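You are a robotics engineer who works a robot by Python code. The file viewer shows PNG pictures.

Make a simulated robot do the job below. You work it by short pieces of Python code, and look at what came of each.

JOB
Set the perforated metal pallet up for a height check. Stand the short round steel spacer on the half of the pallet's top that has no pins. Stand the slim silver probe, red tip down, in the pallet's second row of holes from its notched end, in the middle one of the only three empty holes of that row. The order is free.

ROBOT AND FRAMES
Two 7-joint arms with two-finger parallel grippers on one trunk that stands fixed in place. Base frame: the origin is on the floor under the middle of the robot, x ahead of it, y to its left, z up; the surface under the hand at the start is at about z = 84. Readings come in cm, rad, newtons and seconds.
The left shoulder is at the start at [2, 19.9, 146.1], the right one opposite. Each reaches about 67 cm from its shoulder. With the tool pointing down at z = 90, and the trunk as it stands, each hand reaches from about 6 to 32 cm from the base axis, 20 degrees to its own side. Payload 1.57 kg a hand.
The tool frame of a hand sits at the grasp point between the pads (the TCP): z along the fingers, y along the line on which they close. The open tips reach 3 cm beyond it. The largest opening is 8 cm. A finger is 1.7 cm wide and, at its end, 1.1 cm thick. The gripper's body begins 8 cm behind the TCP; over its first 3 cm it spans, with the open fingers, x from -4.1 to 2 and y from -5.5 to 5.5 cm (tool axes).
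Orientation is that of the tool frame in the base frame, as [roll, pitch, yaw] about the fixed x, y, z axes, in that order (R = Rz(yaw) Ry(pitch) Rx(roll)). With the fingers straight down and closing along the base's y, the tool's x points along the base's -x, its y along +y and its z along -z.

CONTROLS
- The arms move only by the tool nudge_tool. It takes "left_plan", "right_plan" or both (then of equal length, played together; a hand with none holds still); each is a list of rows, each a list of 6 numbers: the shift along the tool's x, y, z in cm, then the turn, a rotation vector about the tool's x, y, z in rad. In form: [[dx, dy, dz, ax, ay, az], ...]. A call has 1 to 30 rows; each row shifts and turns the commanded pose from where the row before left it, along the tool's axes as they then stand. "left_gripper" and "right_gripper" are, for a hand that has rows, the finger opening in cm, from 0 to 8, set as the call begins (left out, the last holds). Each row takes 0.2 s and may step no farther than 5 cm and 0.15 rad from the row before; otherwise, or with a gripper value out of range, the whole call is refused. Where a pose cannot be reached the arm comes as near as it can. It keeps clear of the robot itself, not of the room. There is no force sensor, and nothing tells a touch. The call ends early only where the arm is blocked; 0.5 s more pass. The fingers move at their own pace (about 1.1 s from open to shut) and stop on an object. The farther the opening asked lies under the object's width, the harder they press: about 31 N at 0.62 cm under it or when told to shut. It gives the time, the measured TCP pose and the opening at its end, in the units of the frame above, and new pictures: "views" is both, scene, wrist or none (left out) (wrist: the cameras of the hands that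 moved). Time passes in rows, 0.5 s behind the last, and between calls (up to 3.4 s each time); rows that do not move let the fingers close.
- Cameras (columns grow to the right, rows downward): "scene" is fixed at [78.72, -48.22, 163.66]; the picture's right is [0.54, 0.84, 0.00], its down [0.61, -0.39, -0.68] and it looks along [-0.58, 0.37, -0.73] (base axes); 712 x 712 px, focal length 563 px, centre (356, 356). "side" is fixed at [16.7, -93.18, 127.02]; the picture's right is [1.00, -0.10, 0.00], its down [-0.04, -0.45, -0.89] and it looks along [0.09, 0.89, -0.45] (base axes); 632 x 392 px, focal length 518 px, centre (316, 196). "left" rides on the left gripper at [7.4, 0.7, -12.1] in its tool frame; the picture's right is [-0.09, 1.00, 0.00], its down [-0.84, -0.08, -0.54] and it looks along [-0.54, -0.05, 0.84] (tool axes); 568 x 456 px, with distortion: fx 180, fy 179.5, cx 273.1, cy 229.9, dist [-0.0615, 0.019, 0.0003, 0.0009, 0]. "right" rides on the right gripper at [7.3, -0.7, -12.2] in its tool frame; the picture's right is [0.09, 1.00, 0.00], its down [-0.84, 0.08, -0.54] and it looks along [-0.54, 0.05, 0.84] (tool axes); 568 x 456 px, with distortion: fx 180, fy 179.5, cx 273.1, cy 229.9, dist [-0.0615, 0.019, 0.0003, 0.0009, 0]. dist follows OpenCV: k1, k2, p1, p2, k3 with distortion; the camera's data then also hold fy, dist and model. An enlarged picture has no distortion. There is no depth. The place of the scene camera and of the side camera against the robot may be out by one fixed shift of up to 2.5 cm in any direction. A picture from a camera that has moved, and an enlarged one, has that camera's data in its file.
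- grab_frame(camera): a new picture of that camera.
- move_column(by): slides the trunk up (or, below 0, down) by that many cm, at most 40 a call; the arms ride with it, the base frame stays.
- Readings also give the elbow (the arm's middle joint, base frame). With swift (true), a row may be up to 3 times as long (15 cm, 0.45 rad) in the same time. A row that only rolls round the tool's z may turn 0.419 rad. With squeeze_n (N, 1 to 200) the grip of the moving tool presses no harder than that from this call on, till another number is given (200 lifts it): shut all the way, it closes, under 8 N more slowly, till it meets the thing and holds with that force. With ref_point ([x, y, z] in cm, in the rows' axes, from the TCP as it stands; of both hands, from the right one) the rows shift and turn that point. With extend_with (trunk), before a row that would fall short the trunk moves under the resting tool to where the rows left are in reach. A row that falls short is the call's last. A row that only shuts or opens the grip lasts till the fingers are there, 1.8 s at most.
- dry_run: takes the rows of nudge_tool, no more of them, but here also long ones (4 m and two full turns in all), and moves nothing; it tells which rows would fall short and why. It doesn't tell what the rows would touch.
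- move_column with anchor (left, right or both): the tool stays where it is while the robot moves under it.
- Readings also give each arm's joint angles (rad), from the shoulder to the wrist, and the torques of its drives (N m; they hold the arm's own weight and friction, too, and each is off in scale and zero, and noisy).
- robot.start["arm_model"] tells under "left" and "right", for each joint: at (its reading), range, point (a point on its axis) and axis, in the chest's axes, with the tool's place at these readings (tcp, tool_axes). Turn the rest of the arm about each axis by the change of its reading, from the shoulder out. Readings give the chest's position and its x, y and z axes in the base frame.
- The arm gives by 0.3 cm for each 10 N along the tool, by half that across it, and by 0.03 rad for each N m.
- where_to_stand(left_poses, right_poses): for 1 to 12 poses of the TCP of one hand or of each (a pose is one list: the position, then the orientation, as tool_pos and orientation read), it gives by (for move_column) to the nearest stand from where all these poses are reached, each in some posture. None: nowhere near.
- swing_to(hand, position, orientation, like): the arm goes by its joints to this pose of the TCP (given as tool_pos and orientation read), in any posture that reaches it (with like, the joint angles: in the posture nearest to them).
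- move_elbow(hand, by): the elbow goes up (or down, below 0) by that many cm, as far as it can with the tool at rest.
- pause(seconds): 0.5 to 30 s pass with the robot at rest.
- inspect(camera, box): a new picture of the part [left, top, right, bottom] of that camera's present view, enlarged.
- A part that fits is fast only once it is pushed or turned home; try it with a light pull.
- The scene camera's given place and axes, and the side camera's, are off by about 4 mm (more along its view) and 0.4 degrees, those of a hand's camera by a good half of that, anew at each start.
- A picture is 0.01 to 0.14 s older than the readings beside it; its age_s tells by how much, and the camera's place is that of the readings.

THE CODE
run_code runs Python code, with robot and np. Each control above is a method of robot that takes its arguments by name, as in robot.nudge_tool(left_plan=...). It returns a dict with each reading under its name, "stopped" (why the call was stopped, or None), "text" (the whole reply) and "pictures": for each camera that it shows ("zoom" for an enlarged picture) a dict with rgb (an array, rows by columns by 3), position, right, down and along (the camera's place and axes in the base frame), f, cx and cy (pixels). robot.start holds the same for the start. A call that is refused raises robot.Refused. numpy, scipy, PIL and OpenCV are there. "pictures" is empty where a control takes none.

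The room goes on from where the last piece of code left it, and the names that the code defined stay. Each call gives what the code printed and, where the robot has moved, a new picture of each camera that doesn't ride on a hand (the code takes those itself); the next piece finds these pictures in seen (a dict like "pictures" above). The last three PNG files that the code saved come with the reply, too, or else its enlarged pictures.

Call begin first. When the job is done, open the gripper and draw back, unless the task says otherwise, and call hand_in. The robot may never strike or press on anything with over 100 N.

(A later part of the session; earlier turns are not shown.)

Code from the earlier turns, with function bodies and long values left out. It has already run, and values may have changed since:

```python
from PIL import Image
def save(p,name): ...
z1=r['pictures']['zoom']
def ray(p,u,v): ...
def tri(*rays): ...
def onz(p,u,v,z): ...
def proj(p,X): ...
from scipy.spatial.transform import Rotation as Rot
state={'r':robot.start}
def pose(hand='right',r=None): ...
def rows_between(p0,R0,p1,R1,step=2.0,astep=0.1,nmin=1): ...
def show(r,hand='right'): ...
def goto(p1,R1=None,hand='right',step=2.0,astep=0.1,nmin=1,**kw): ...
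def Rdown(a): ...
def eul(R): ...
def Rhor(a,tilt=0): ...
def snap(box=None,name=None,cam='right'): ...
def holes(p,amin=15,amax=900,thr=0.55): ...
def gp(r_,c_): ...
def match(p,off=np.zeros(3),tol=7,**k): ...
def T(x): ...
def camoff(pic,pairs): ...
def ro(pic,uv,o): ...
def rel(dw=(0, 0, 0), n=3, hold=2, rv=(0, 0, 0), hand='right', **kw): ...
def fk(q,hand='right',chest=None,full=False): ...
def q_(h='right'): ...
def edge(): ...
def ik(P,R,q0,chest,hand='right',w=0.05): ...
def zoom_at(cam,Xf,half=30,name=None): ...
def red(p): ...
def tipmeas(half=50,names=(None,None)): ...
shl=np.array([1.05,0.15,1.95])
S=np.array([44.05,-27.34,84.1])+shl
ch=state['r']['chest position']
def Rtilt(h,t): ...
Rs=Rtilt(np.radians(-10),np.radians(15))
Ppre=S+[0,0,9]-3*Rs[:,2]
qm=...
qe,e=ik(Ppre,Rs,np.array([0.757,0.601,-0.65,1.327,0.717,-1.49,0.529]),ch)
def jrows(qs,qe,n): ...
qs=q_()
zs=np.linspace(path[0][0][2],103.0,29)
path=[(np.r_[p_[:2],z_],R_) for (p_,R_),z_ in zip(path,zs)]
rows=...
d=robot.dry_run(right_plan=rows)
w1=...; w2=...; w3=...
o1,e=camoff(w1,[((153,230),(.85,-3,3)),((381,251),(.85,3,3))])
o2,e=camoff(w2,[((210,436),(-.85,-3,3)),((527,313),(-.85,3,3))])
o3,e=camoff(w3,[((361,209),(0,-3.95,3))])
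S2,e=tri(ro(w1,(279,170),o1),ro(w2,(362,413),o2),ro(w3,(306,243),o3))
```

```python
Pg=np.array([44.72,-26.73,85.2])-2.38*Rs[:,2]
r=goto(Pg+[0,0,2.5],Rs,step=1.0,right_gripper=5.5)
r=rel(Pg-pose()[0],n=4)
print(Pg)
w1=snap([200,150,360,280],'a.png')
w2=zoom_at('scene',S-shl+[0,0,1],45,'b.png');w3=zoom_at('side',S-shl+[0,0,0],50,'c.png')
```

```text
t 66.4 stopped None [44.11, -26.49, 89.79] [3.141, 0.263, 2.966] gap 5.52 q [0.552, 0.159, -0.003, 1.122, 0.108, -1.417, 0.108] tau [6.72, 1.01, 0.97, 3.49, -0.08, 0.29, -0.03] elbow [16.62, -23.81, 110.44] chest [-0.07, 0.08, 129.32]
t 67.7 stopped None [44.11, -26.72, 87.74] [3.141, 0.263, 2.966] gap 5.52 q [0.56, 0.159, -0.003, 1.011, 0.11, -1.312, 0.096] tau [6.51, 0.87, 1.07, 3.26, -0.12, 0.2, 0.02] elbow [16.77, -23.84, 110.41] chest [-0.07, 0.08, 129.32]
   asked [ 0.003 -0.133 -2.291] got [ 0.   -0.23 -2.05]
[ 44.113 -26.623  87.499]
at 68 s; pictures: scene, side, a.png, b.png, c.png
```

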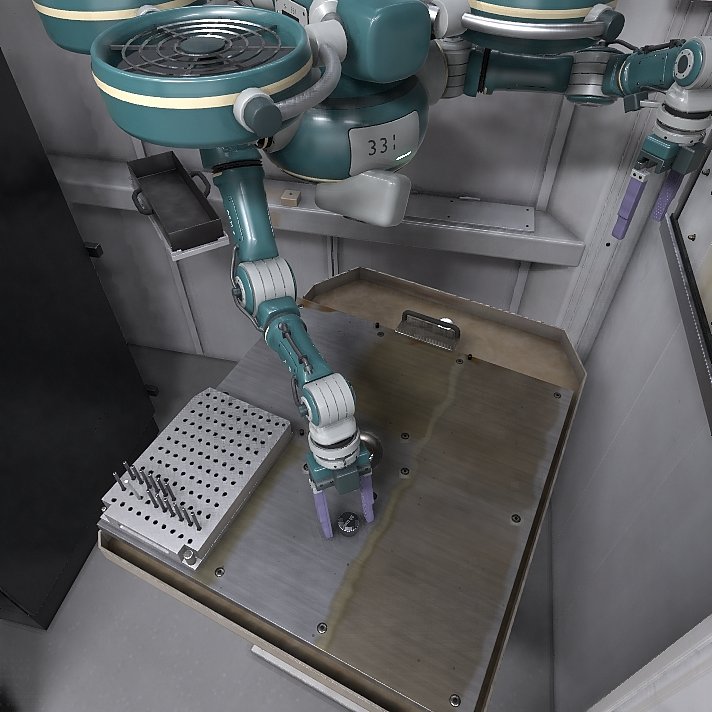

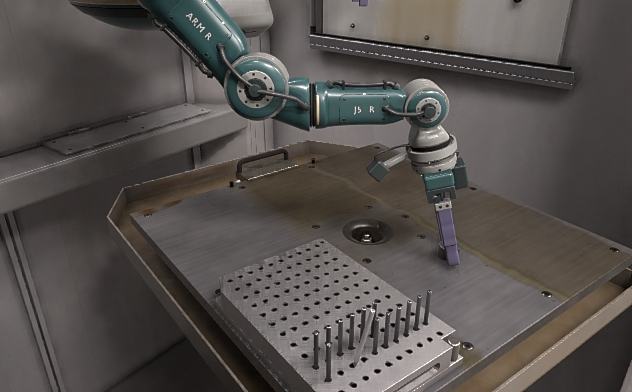

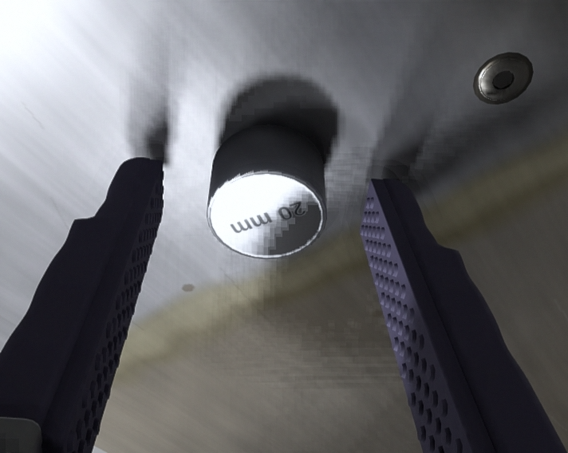

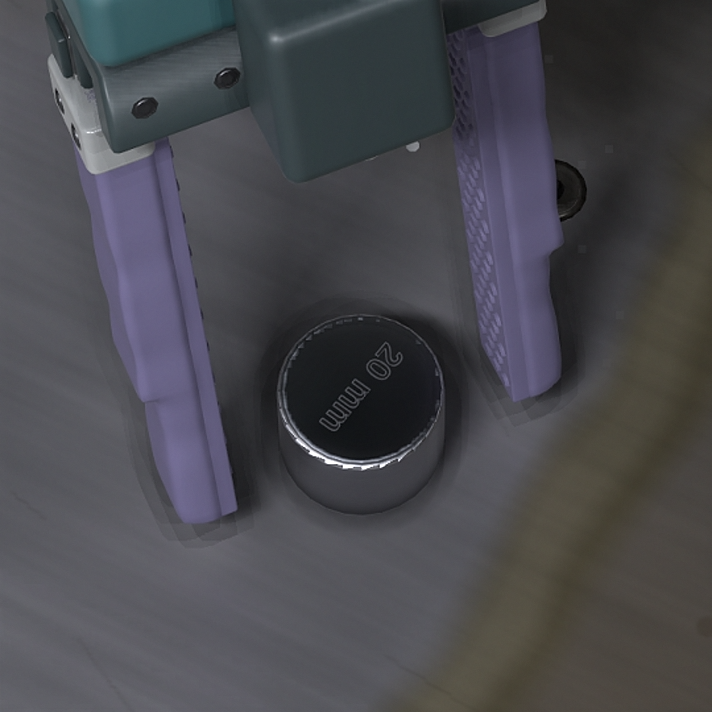

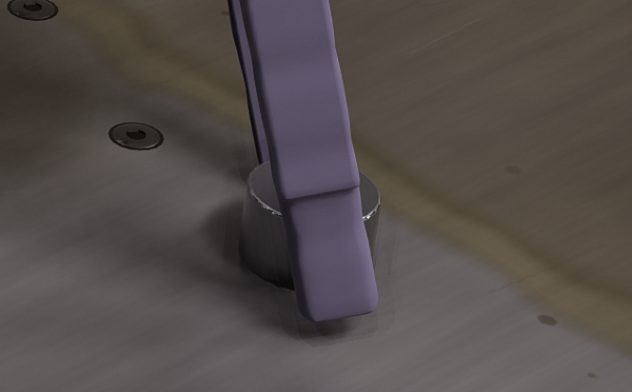

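```python
r=rel([0,0,-0.2],n=1)
r=robot.nudge_tool(right_plan=[[0.]*6]*7,right_gripper=0);state['r']=r;show(r)
Pgrasp,Rgrasp=pose();zgr=fk(q_())[0][2];print(zgr)
r=rel([0,0,4],n=5)
w1=snap([200,150,360,280],'a.png')
w2=zoom_at('scene',S-shl+[0,0,3],45,'b.png');w3=zoom_at('side',S-shl+[0,0,3],50,'c.png')
```

```text
t 68.4 stopped None [44.19, -26.77, 87.59] [3.141, 0.263, 2.966] gap 5.52 q [0.562, 0.157, -0.003, 0.995, 0.11, -1.299, 0.096] tau [6.6, 1.01, 0.83, 3.45, -0.08, 0.3, -0.02] elbow [16.57, -23.55, 110.41] chest [-0.07, 0.08, 129.32]
   asked [ 0.   0.  -0.2] got [ 0.08 -0.05 -0.15]
t 70.6 stopped None [44.19, -26.77, 87.59] [3.141, 0.263, 2.966] gap 3.05 q [0.56, 0.157, -0.003, 0.995, 0.11, -1.299, 0.096] tau [6.75, 1.22, 0.98, 3.13, -0.08, 0.31, -0.02] elbow [16.57, -23.55, 110.41] chest [-0.07, 0.08, 129.32]
87.57971943924274
t 72.1 stopped None [44.11, -26.93, 91.43] [3.141, 0.263, 2.966] gap 3.05 q [0.557, 0.171, 0.003, 1.182, 0.119, -1.482, 0.105] tau [7.39, 1.68, 1.16, 3.17, -0.09, 0.56, -0.04] elbow [16.39, -23.84, 110.34] chest [-0.08, 0.08, 129.32]
   asked [0 0 4] got [-0.08 -0.16  3.84]
at 72 s; pictures: scene, side, a.png, b.png, c.png
```

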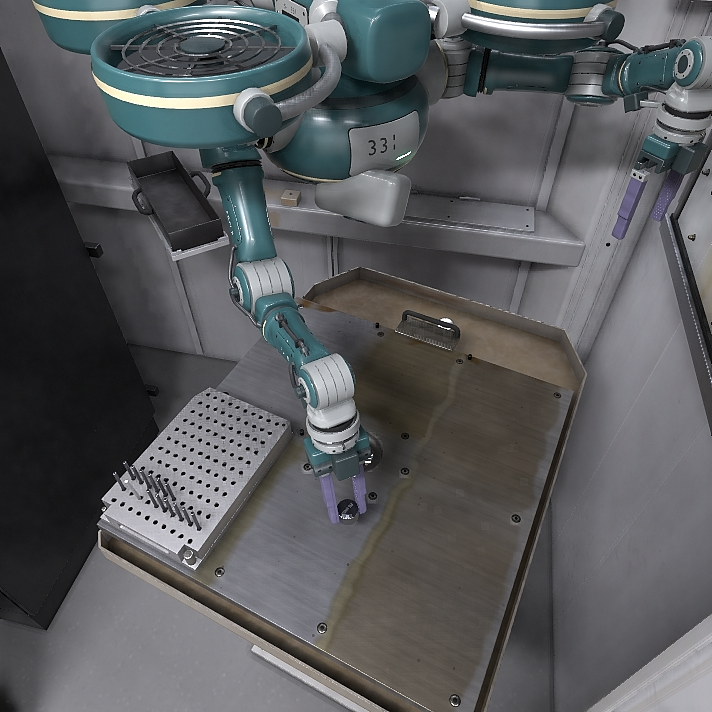

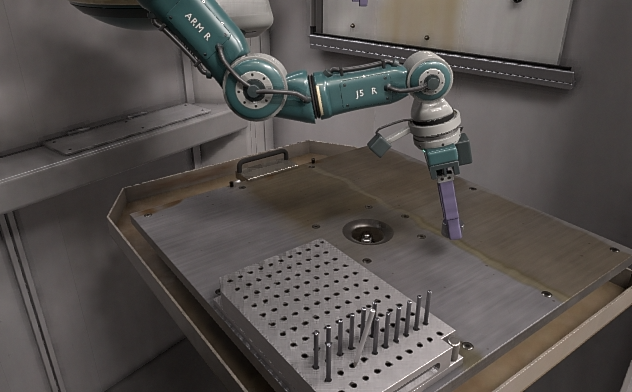

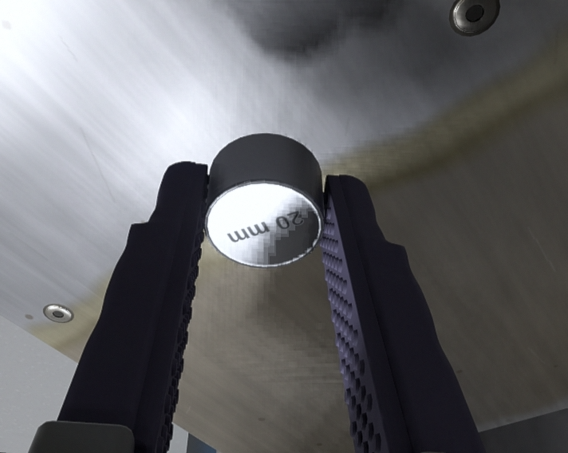

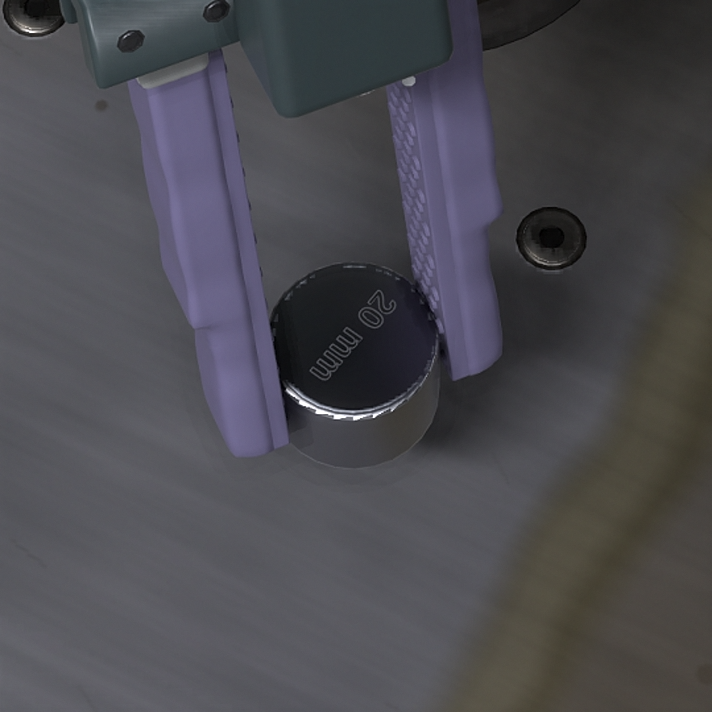

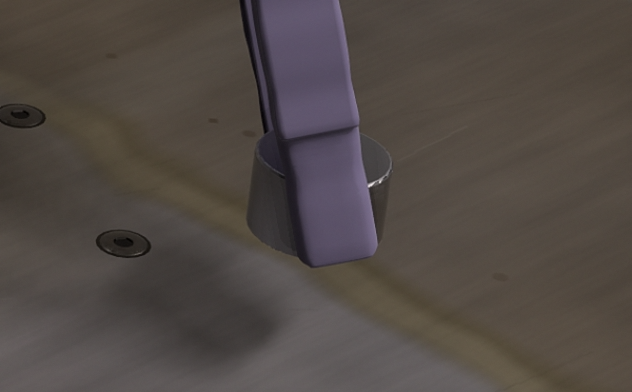

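```python
Tg=gp(9.4,5.5);print(Tg)
Rp=Rtilt(np.radians(-35),np.radians(15))
Pp=np.r_[Tg[:2]-2.38*Rp[:2,2],95.5]
r=rel([0,0,4],n=3)
p0,R0=pose()
rows=rows_between(p0,R0,Pp,Rp,step=1.5)
d=robot.dry_run(right_plan=rows);print(d['text'])
if 'every row is in reach' in d['text']:
    r=goto(Pp,Rp,step=1.5)
    r=robot.pause(seconds=0.5);state['r']=r;show(r)
    w1=snap([150,60,410,270],'a.png')
    w2=zoom_at('scene',Tg-shl+[0,0,3],80,'b.png');w3=zoom_at('side',Tg-shl+[0,0,3],100,'c.png')
```

```text
[ 20.795 -36.665  87.706]
t 73.2 stopped None [44.31, -26.72, 95.56] [3.141, 0.263, 2.966] gap 3.05 q [0.588, 0.18, 0.005, 1.311, 0.124, -1.642, 0.113] tau [7.42, 0.91, 1.09, 3.2, -0.07, 0.56, -0.03] elbow [17.2, -24.19, 110.76] chest [-0.08, 0.09, 129.32]
   asked [0 0 4] got [0.2  0.21 4.13]
every row is in reach
t 77.3 stopped None [20.17, -36.31, 95.32] [3.137, 0.263, 2.533] gap 3.05 q [-0.297, 0.166, 0.602, 2.311, 0.29, -1.866, 0.218] tau [1.33, 2.77, 1.69, 3.03, -0.15, 0.53, -0.02] elbow [-2.68, -25.46, 106.36] chest [-0.06, 0.09, 129.32]
t 77.8 stopped None [20.21, -36.28, 95.35] [3.137, 0.263, 2.533] gap 3.05 q [-0.298, 0.164, 0.602, 2.311, 0.29, -1.862, 0.218] tau [1.91, 3.06, 1.8, 3.0, -0.1, 0.43, -0.01] elbow [-2.71, -25.18, 106.3] chest [-0.07, 0.09, 129.32]
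at 78 s; pictures: scene, side, a.png, b.png, c.png
```

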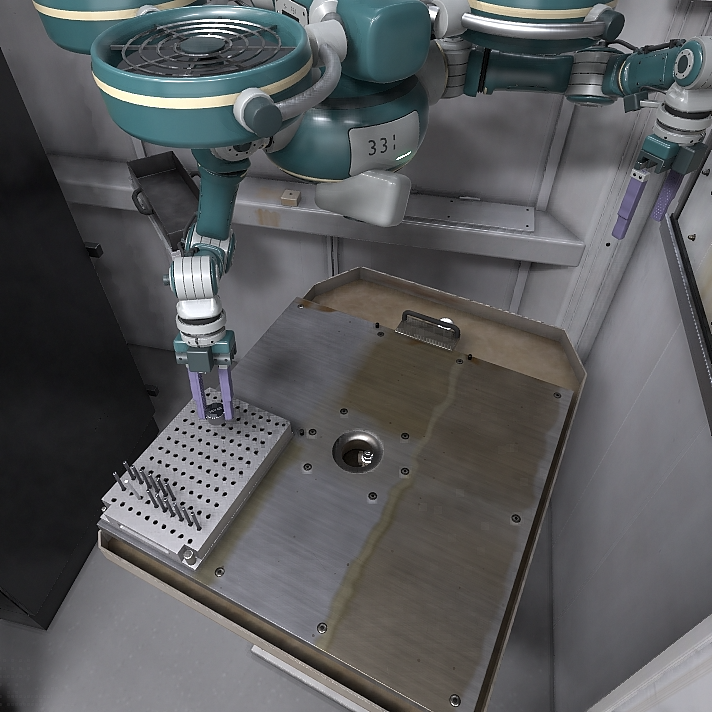

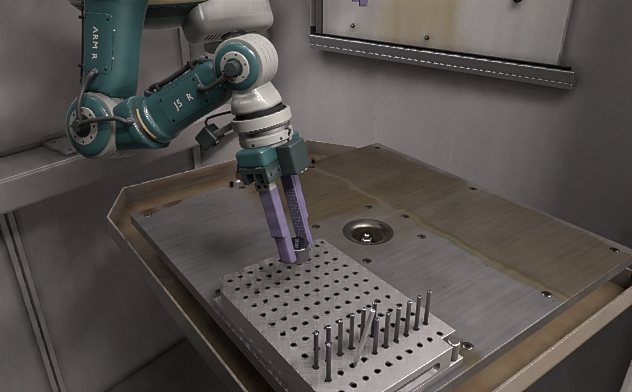

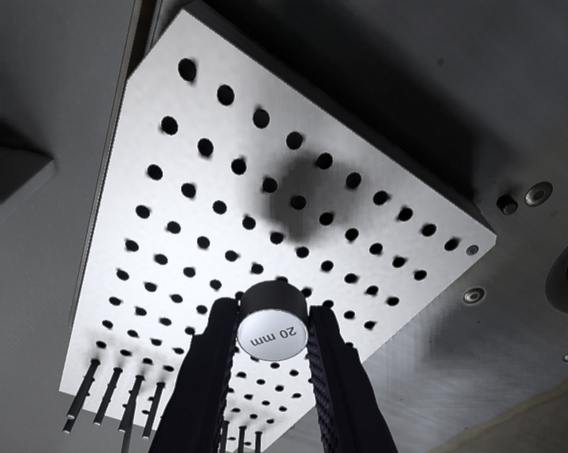

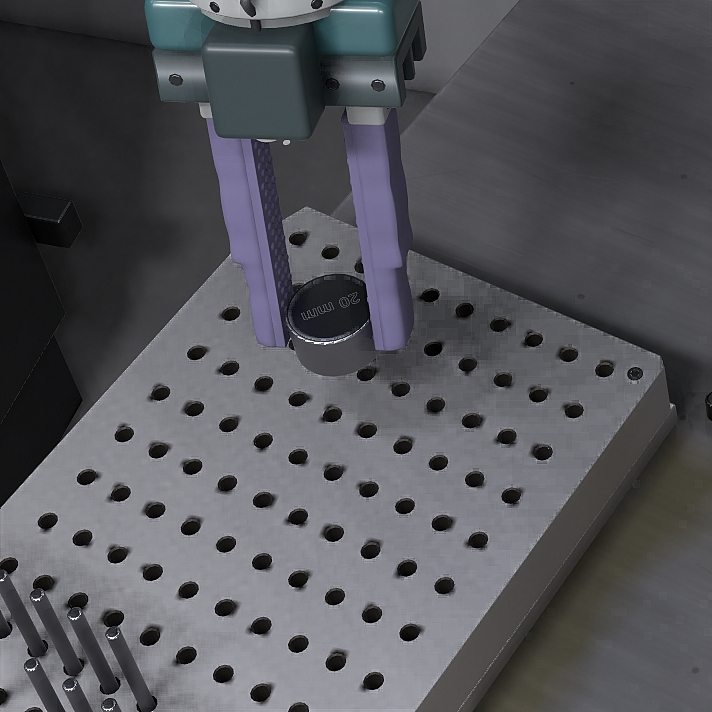

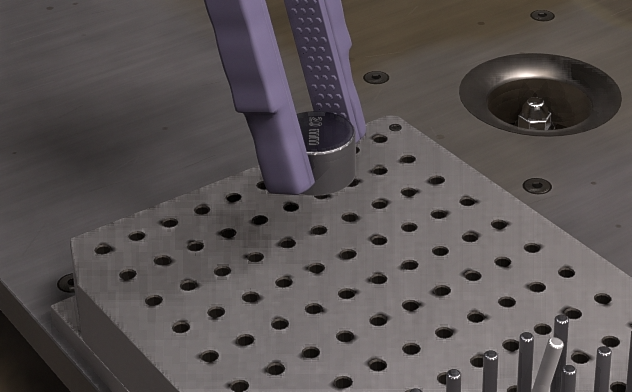

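```python
r=rel([0,0,92.1-pose()[0][2]],n=6)
tau0=np.array(r['right_joint torques'])
for i in range(7):
    r=rel([0,0,-0.15],n=1)
    tau=np.array(r['right_joint torques']);print('   fk',fk(q_())[0],'dtau',tau-tau0)
    if tau0[3]-tau[3]>0.6 or tau0[5]-tau[5]>0.45 or pose()[0][2]<91.3: break
w1=snap(None,'a.png');print(w1['position'])
w2=zoom_at('scene',Tg-shl+[0,0,1],45,'b.png');w3=zoom_at('side',Tg-shl+[0,0,1],50,'c.png')
```

```text
t 79.4 stopped None [20.21, -36.43, 92.03] [3.137, 0.263, 2.533] gap 3.05 q [-0.335, 0.127, 0.572, 2.199, 0.253, -1.7, 0.194] tau [1.55, 2.66, 1.89, 3.46, -0.07, 0.34, -0.01] elbow [-3.58, -24.51, 106.13] chest [-0.07, 0.08, 129.32]
   asked [ 0.    0.   -3.25] got [ 0.   -0.15 -3.32]
t 80.1 stopped None [20.21, -36.42, 91.98] [3.137, 0.263, 2.533] gap 3.05 q [-0.337, 0.126, 0.572, 2.197, 0.253, -1.698, 0.194] tau [1.35, 2.47, 1.69, 2.99, -0.14, 0.54, -0.02] elbow [-3.58, -24.51, 106.13] chest [-0.07, 0.09, 129.32]
   asked [ 0.    0.   -0.15] got [ 0.    0.01 -0.05]
   fk [ 20.11  -36.37   92.052] dtau [-0.2  -0.19 -0.2  -0.47 -0.07  0.2  -0.01]
t 80.8 stopped None [20.26, -36.5, 91.83] [3.137, 0.263, 2.533] gap 3.05 q [-0.337, 0.126, 0.571, 2.196, 0.251, -1.693, 0.192] tau [1.39, 2.58, 1.77, 3.17, -0.08, 0.5, -0.03] elbow [-3.58, -24.51, 106.13] chest [-0.07, 0.09, 129.32]
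   asked [ 0.    0.   -0.15] got [ 0.05 -0.08 -0.15]
   fk [ 20.182 -36.419  92.048] dtau [-0.16 -0.08 -0.12 -0.29 -0.01  0.16 -0.02]
t 81.5 stopped None [20.18, -36.28, 91.77] [3.137, 0.263, 2.533] gap 3.05 q [-0.339, 0.122, 0.569, 2.19, 0.25, -1.686, 0.192] tau [1.4, 2.66, 1.87, 3.26, -0.06, 0.36, -0.03] elbow [-4.04, -23.9, 106.14] chest [-0.07, 0.09, 129.32]
   asked [ 0.    0.   -0.15] got [-0.08  0.22 -0.06]
   fk [ 20.136 -36.318  91.817] dtau [-0.15  0.   -0.02 -0.2   0.01  0.02 -0.02]
t 82.2 stopped None [20.22, -36.4, 91.5] [3.137, 0.263, 2.533] gap 3.05 q [-0.34, 0.12, 0.567, 2.185, 0.25, -1.681, 0.19] tau [1.44, 2.7, 1.94, 3.35, -0.1, 0.4, -0.04] elbow [-4.04, -23.9, 106.14] chest [-0.07, 0.09, 129.32]
   asked [ 0.    0.   -0.15] got [ 0.04 -0.12 -0.27]
   fk [ 20.124 -36.239  91.65 ] dtau [-0.11  0.04  0.05 -0.11 -0.03  0.06 -0.03]
t 82.9 stopped None [20.33, -36.31, 91.41] [3.137, 0.263, 2.533] gap 3.05 q [-0.34, 0.119, 0.562, 2.185, 0.243, -1.677, 0.194] tau [1.33, 2.56, 1.59, 2.83, -0.08, 0.35, -0.04] elbow [-3.81, -24.0, 106.22] chest [-0.07, 0.08, 129.32]
   asked [ 0.    0.   -0.15] got [ 0.11  0.09 -0.09]
   fk [ 20.188 -36.237  91.625] dtau [-0.22 -0.1  -0.3  -0.63 -0.01  0.01 -0.03]
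[ 11.43 -31.11 101.18]
at 83 s; pictures: scene, side, a.png, b.png, c.png
```

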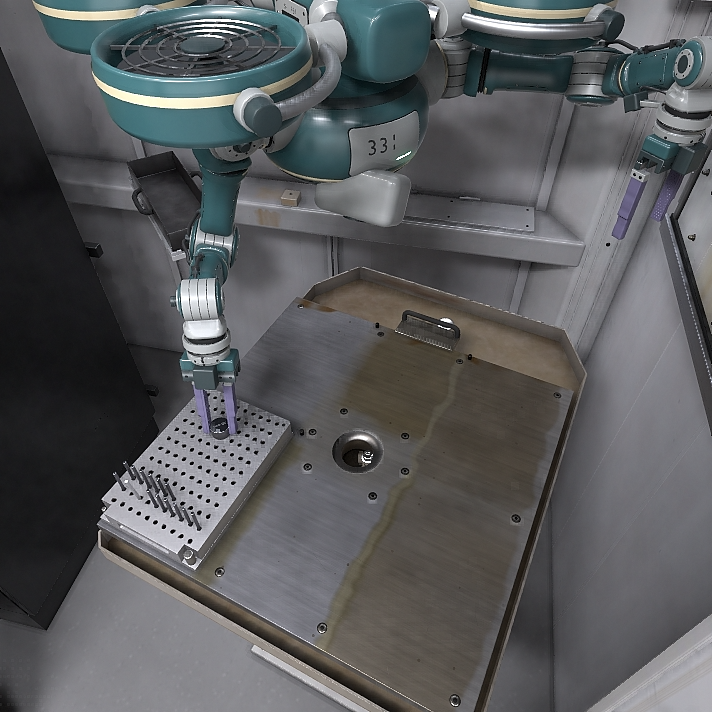

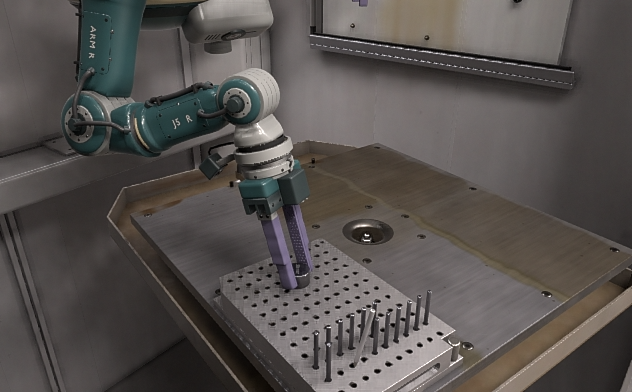

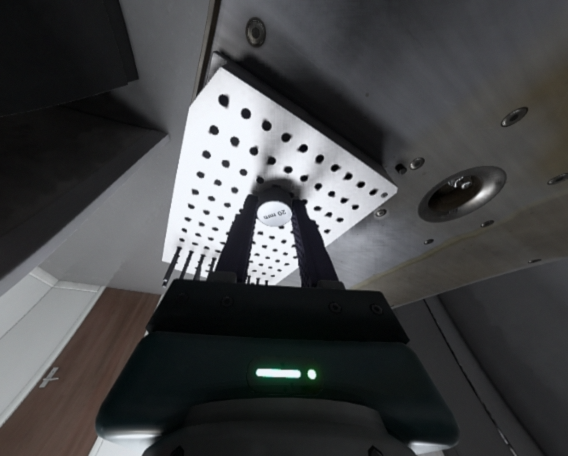

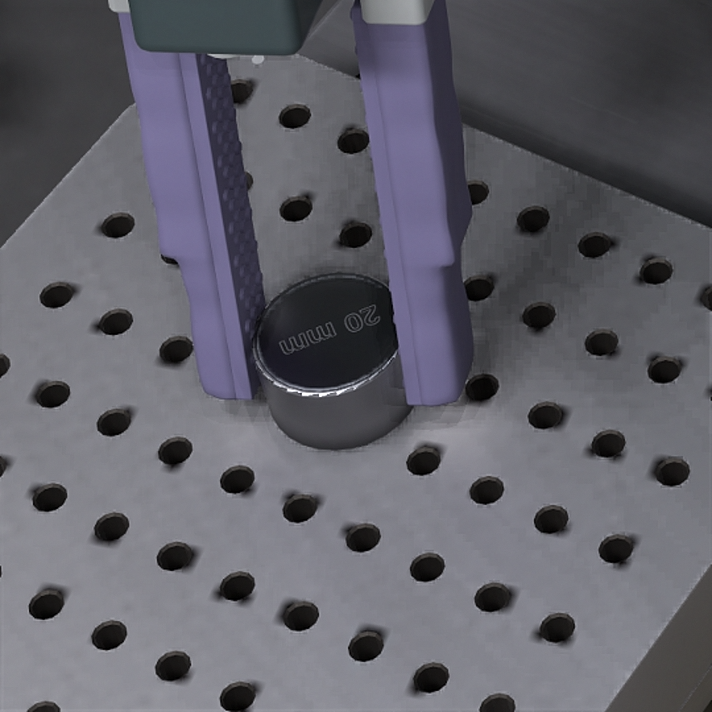

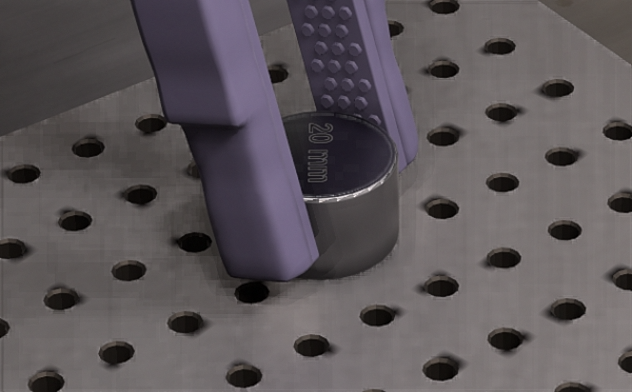

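```python
print(tri(ray(w2,328,333),ray(w3,325,156)), 'pallet top ~86.03')
r=rel([0,0,-0.12],n=1);tau=np.array(r['right_joint torques']);print('   fk',fk(q_())[0],'dtau',tau-tau0)
if tau0[3]-tau[3]<0.8:
    r=rel([0,0,-0.12],n=1);tau=np.array(r['right_joint torques']);print('   fk',fk(q_())[0],'dtau',tau-tau0)
if tau0[3]-tau[3]>=0.8:
    r=robot.nudge_tool(right_plan=[[0.]*6]*5,right_gripper=5.5);state['r']=r;show(r)
    r=rel([0,0,5],n=5)
w2=zoom_at('scene',Tg-shl+[0,0,1],45,'b.png');w3=zoom_at('side',Tg-shl+[0,0,1],50,'c.png')
```

```text
(array([ 19.91 , -37.217,  88.052]), [np.float64(0.02681721699415906), np.float64(0.02681721699414538)]) pallet top ~86.03
t 83.6 stopped None [20.33, -36.31, 91.41] [3.139, 0.263, 2.533] gap 3.05 q [-0.34, 0.119, 0.562, 2.185, 0.243, -1.677, 0.194] tau [1.09, 2.09, 1.52, 1.96, -0.09, 0.32, -0.03] elbow [-3.81, -24.0, 106.22] chest [-0.07, 0.07, 129.33]
   asked [ 0.    0.   -0.12] got [0. 0. 0.]
   fk [ 20.188 -36.247  91.635] dtau [-0.46 -0.57 -0.37 -1.5  -0.02 -0.02 -0.02]
t 85.4 stopped None [20.28, -36.3, 91.25] [-3.14, 0.266, 2.529] gap 5.48 q [-0.34, 0.115, 0.56, 2.178, 0.237, -1.669, 0.195] tau [1.52, 2.9, 1.68, 2.85, -0.08, 0.32, -0.03] elbow [-3.67, -23.9, 106.02] chest [-0.07, 0.08, 129.32]
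t 86.9 stopped None [20.24, -36.26, 96.19] [-3.14, 0.266, 2.529] gap 5.48 q [-0.284, 0.176, 0.609, 2.334, 0.295, -1.904, 0.229] tau [1.88, 3.5, 1.45, 2.5, -0.14, 0.21, 0.02] elbow [-2.54, -25.32, 106.07] chest [-0.07, 0.08, 129.32]
   asked [0 0 5] got [-0.04  0.04  4.94]
at 87 s; pictures: scene, side, b.png, c.png
```

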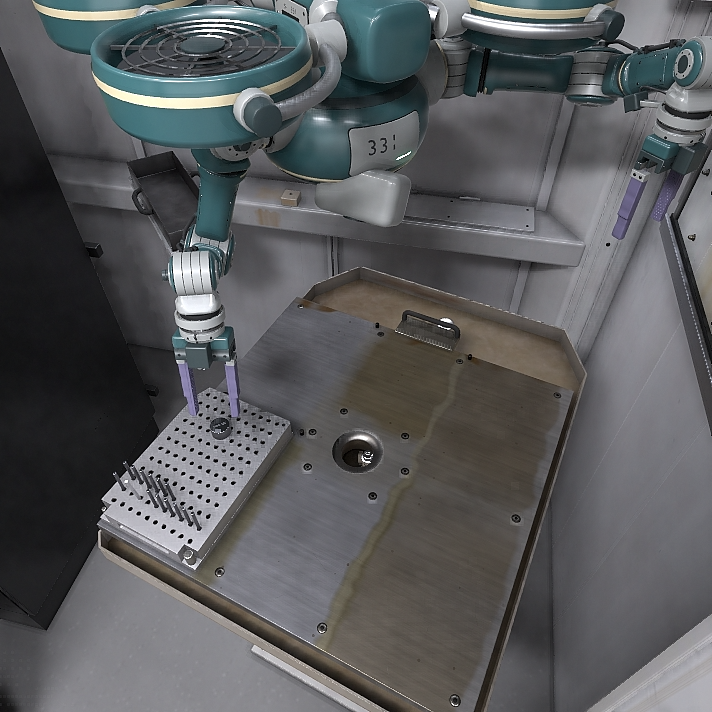

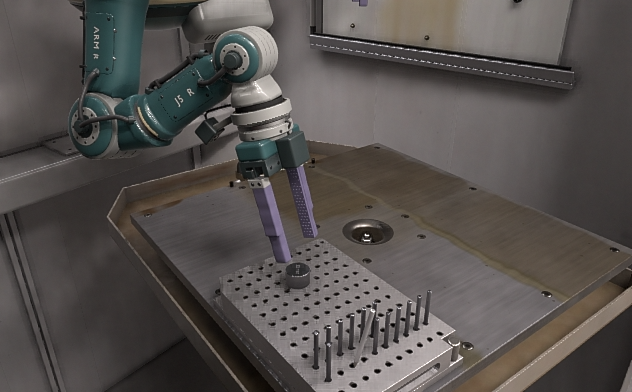

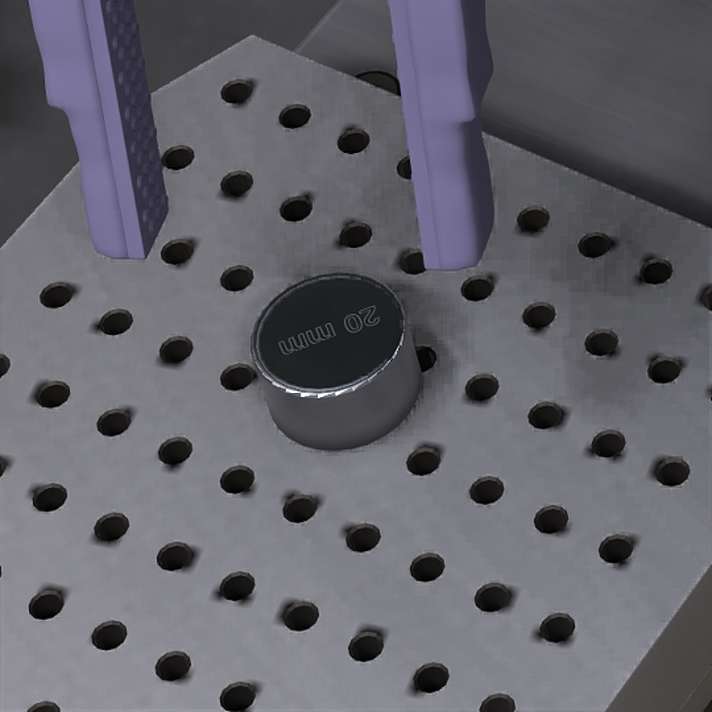

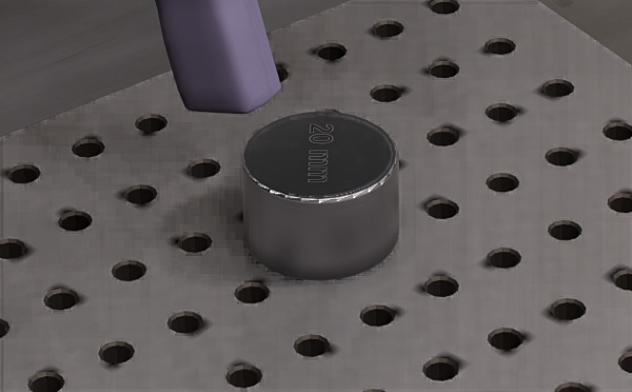

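```python
r=robot.move_column(by=6,anchor='left');state['r']=r;show(r)
Rv=Rtilt(np.radians(-45),0)
r=goto([25,-42,101.5],Rv,step=1.5,right_gripper=8.0)
r=robot.pause(seconds=0.5);state['r']=r
full=snap(None,'a.png');print(full['position'])
c=full['position'].copy();c[2]=88
uv=proj(full,c);print(uv)
zz=snap([int(uv[0]-45),int(uv[1]-36),int(uv[0]+45),int(uv[1]+36)])
im=np.asarray(zz['rgb']).astype(float)/255
Image.fromarray((np.clip(im*4,0,1)**0.7*255).astype(np.uint8)).save('b.png')
```

```text
t 88.5 stopped None [20.19, -36.4, 102.12] [-3.141, 0.264, 2.529] gap 5.48 q [-0.279, 0.187, 0.609, 2.34, 0.304, -1.92, 0.237] tau [2.08, 3.65, 2.01, 2.55, -0.04, 0.19, -0.02] elbow [-2.33, -25.73, 111.98] chest [0.06, 0.01, 134.77]
t 89.9 stopped None [24.9, -41.89, 101.72] [3.136, -0.001, 2.357] gap 7.98 q [0.089, 0.524, 0.504, 1.707, 0.457, -2.018, 0.393] tau [3.42, 5.31, 2.91, 2.79, -0.11, 0.1, -0.04] elbow [5.81, -32.93, 115.14] chest [-0.05, -0.01, 135.1]
[ 19.21 -37.42 113.76]
[272.156 113.296]
at 90 s; pictures: scene, side, a.png, b.png
```

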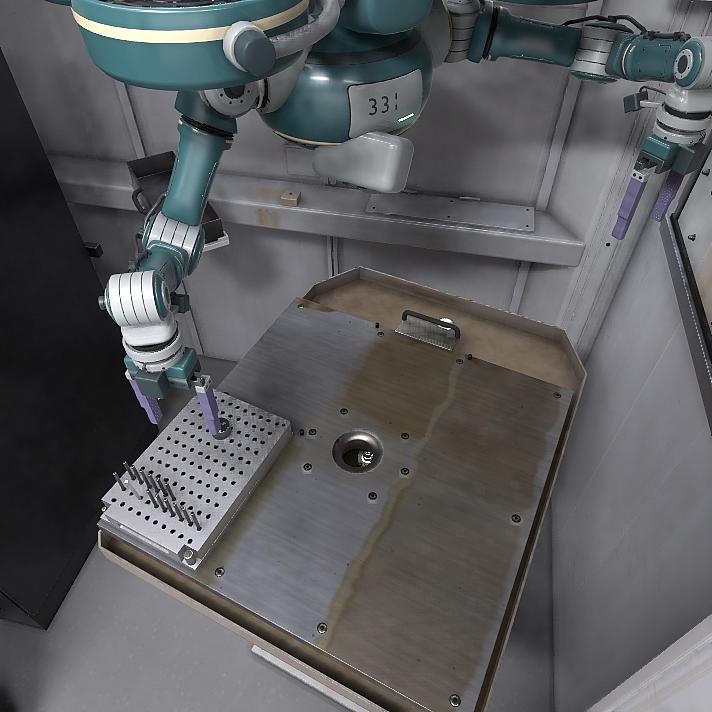

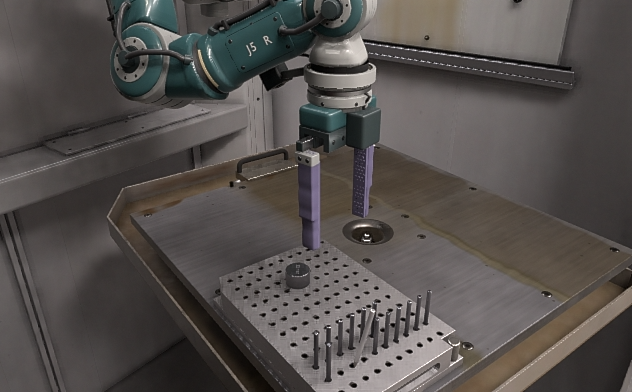

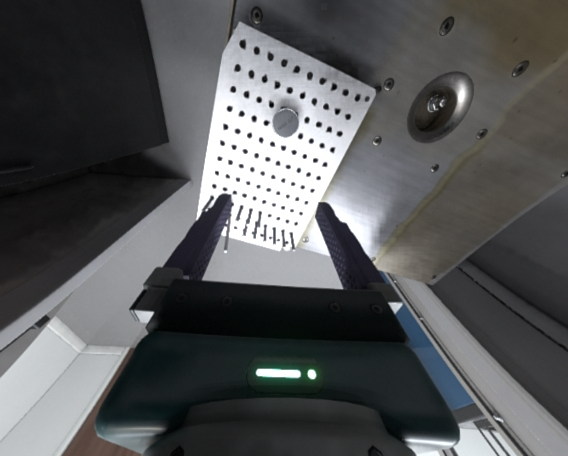

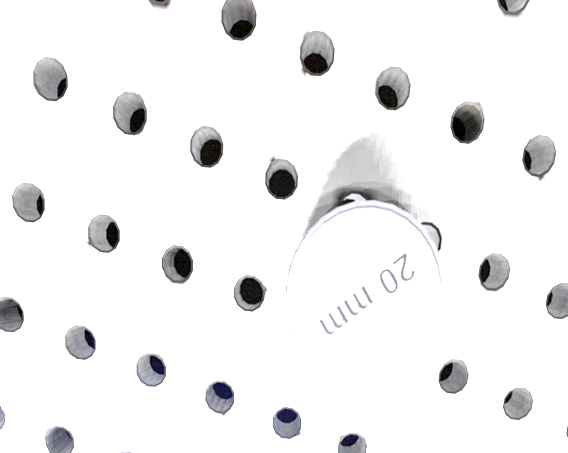

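```python
r=robot.move_column(by=11,anchor='left');state['r']=r;show(r)
r=goto([22,-31,112.5],Rtilt(np.radians(-15),np.radians(5)),step=2)
r=robot.pause(seconds=3);state['r']=r;show(r);show(r,'left')
e1=snap([90,380,310,600],'a.png','scene');e2=snap([200,220,480,392],'b.png','side')
df=np.abs(np.asarray(e1['rgb']).astype(int)-np.asarray(z1['rgb']).astype(int)).max(2)
Image.fromarray(np.clip(df*3,0,255).astype(np.uint8)).save('c.png')
```

```text
t 92.7 stopped None [25.09, -42.0, 112.68] [3.137, 0.002, 2.355] gap 7.98 q [0.077, 0.539, 0.497, 1.716, 0.48, -2.014, 0.412] tau [3.33, 6.22, 2.88, 2.78, -0.01, -0.08, 0.01] elbow [5.72, -33.33, 126.22] chest [0.06, -0.01, 145.99]
t 94.4 stopped None [21.89, -31.07, 112.35] [-3.14, 0.084, 2.879] gap 7.98 q [-0.3, 0.712, 0.169, 2.25, 0.724, -1.817, 0.581] tau [2.03, 3.91, 3.69, 2.17, -0.02, 0.24, -0.08] elbow [-0.81, -35.91, 128.37] chest [0.02, 0.08, 146.04]
t 97.4 stopped None [21.91, -31.07, 112.36] [-3.141, 0.084, 2.878] gap 7.98 q [-0.3, 0.712, 0.171, 2.248, 0.726, -1.817, 0.579] tau [2.26, 4.24, 3.46, 2.14, -0.07, 0.09, -0.03] elbow [-0.6, -35.59, 128.48] chest [0.02, 0.08, 146.04]
t 97.4 stopped None [39.77, 29.62, 117.65] [3.141, 0.0, -3.141] gap 8.01 q [1.138, 0.843, -1.173, 1.316, 1.281, -1.562, 0.417] tau [7.52, 1.28, 3.01, 1.44, -0.02, 0.03, 0.0] elbow [18.52, 36.23, 139.28] chest [0.02, 0.08, 146.04]
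at 97 s; pictures: scene, side, a.png, b.png, c.png
```

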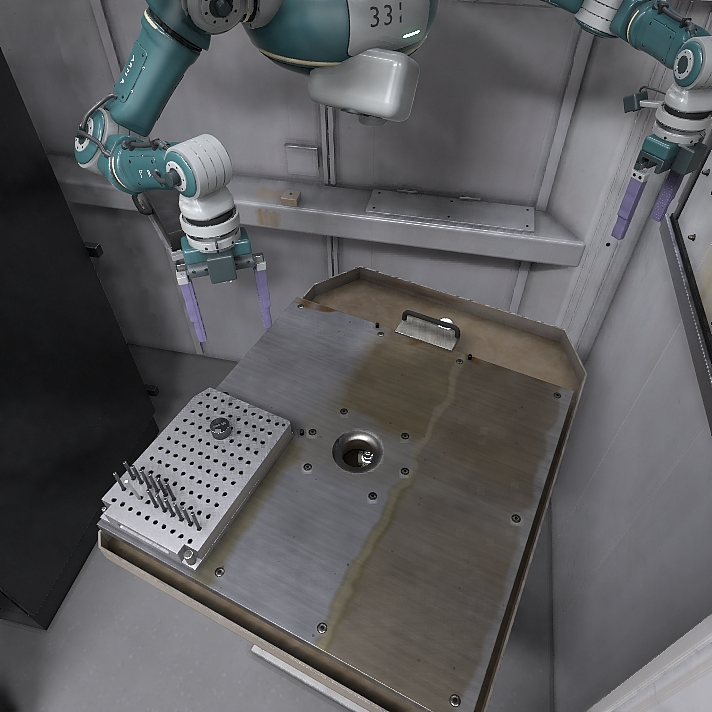

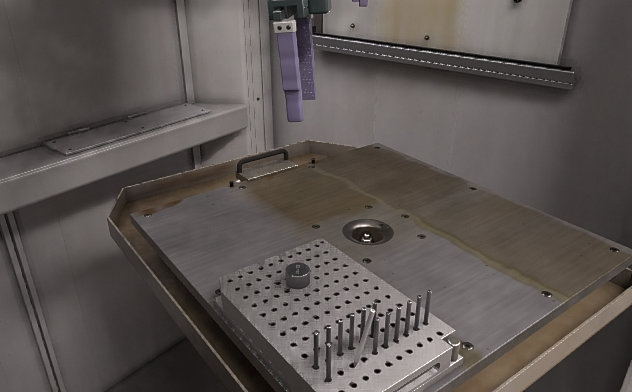

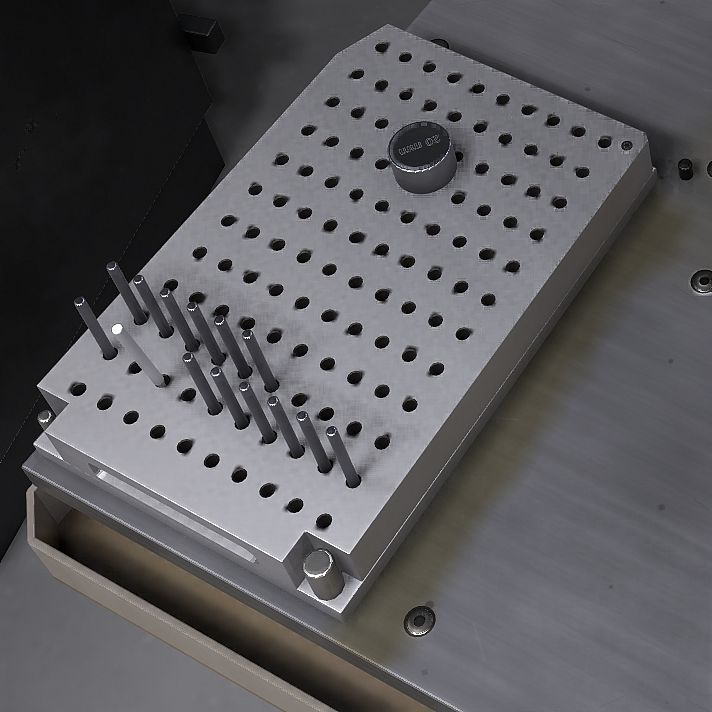

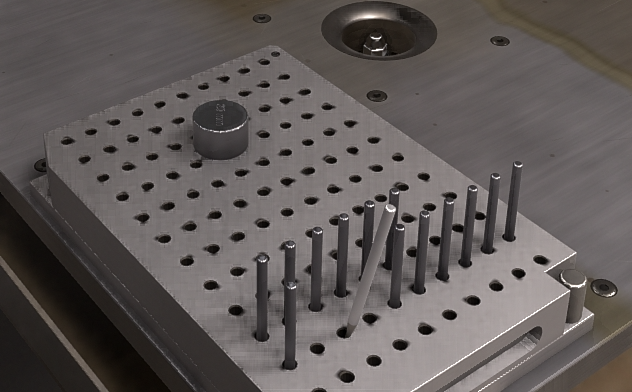

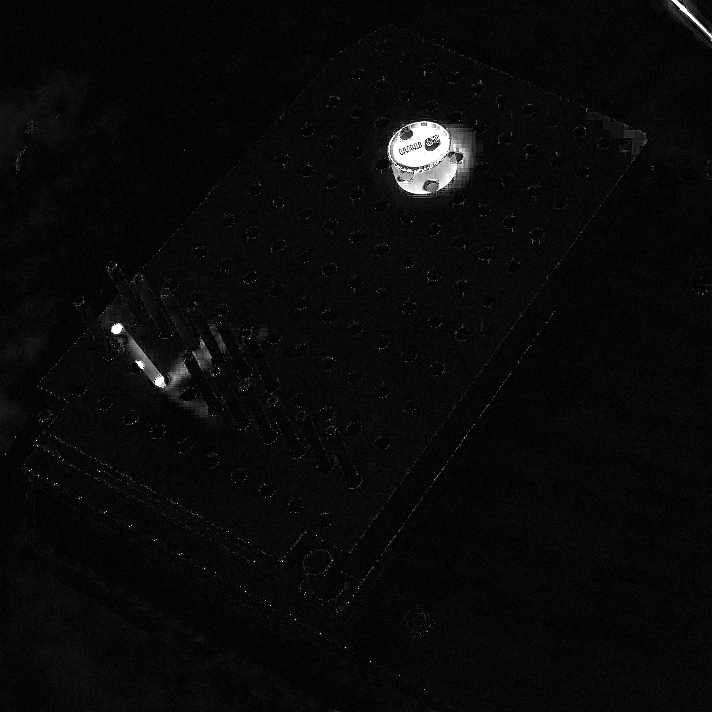

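Request:
hand_in()

```text
Handed in.
```

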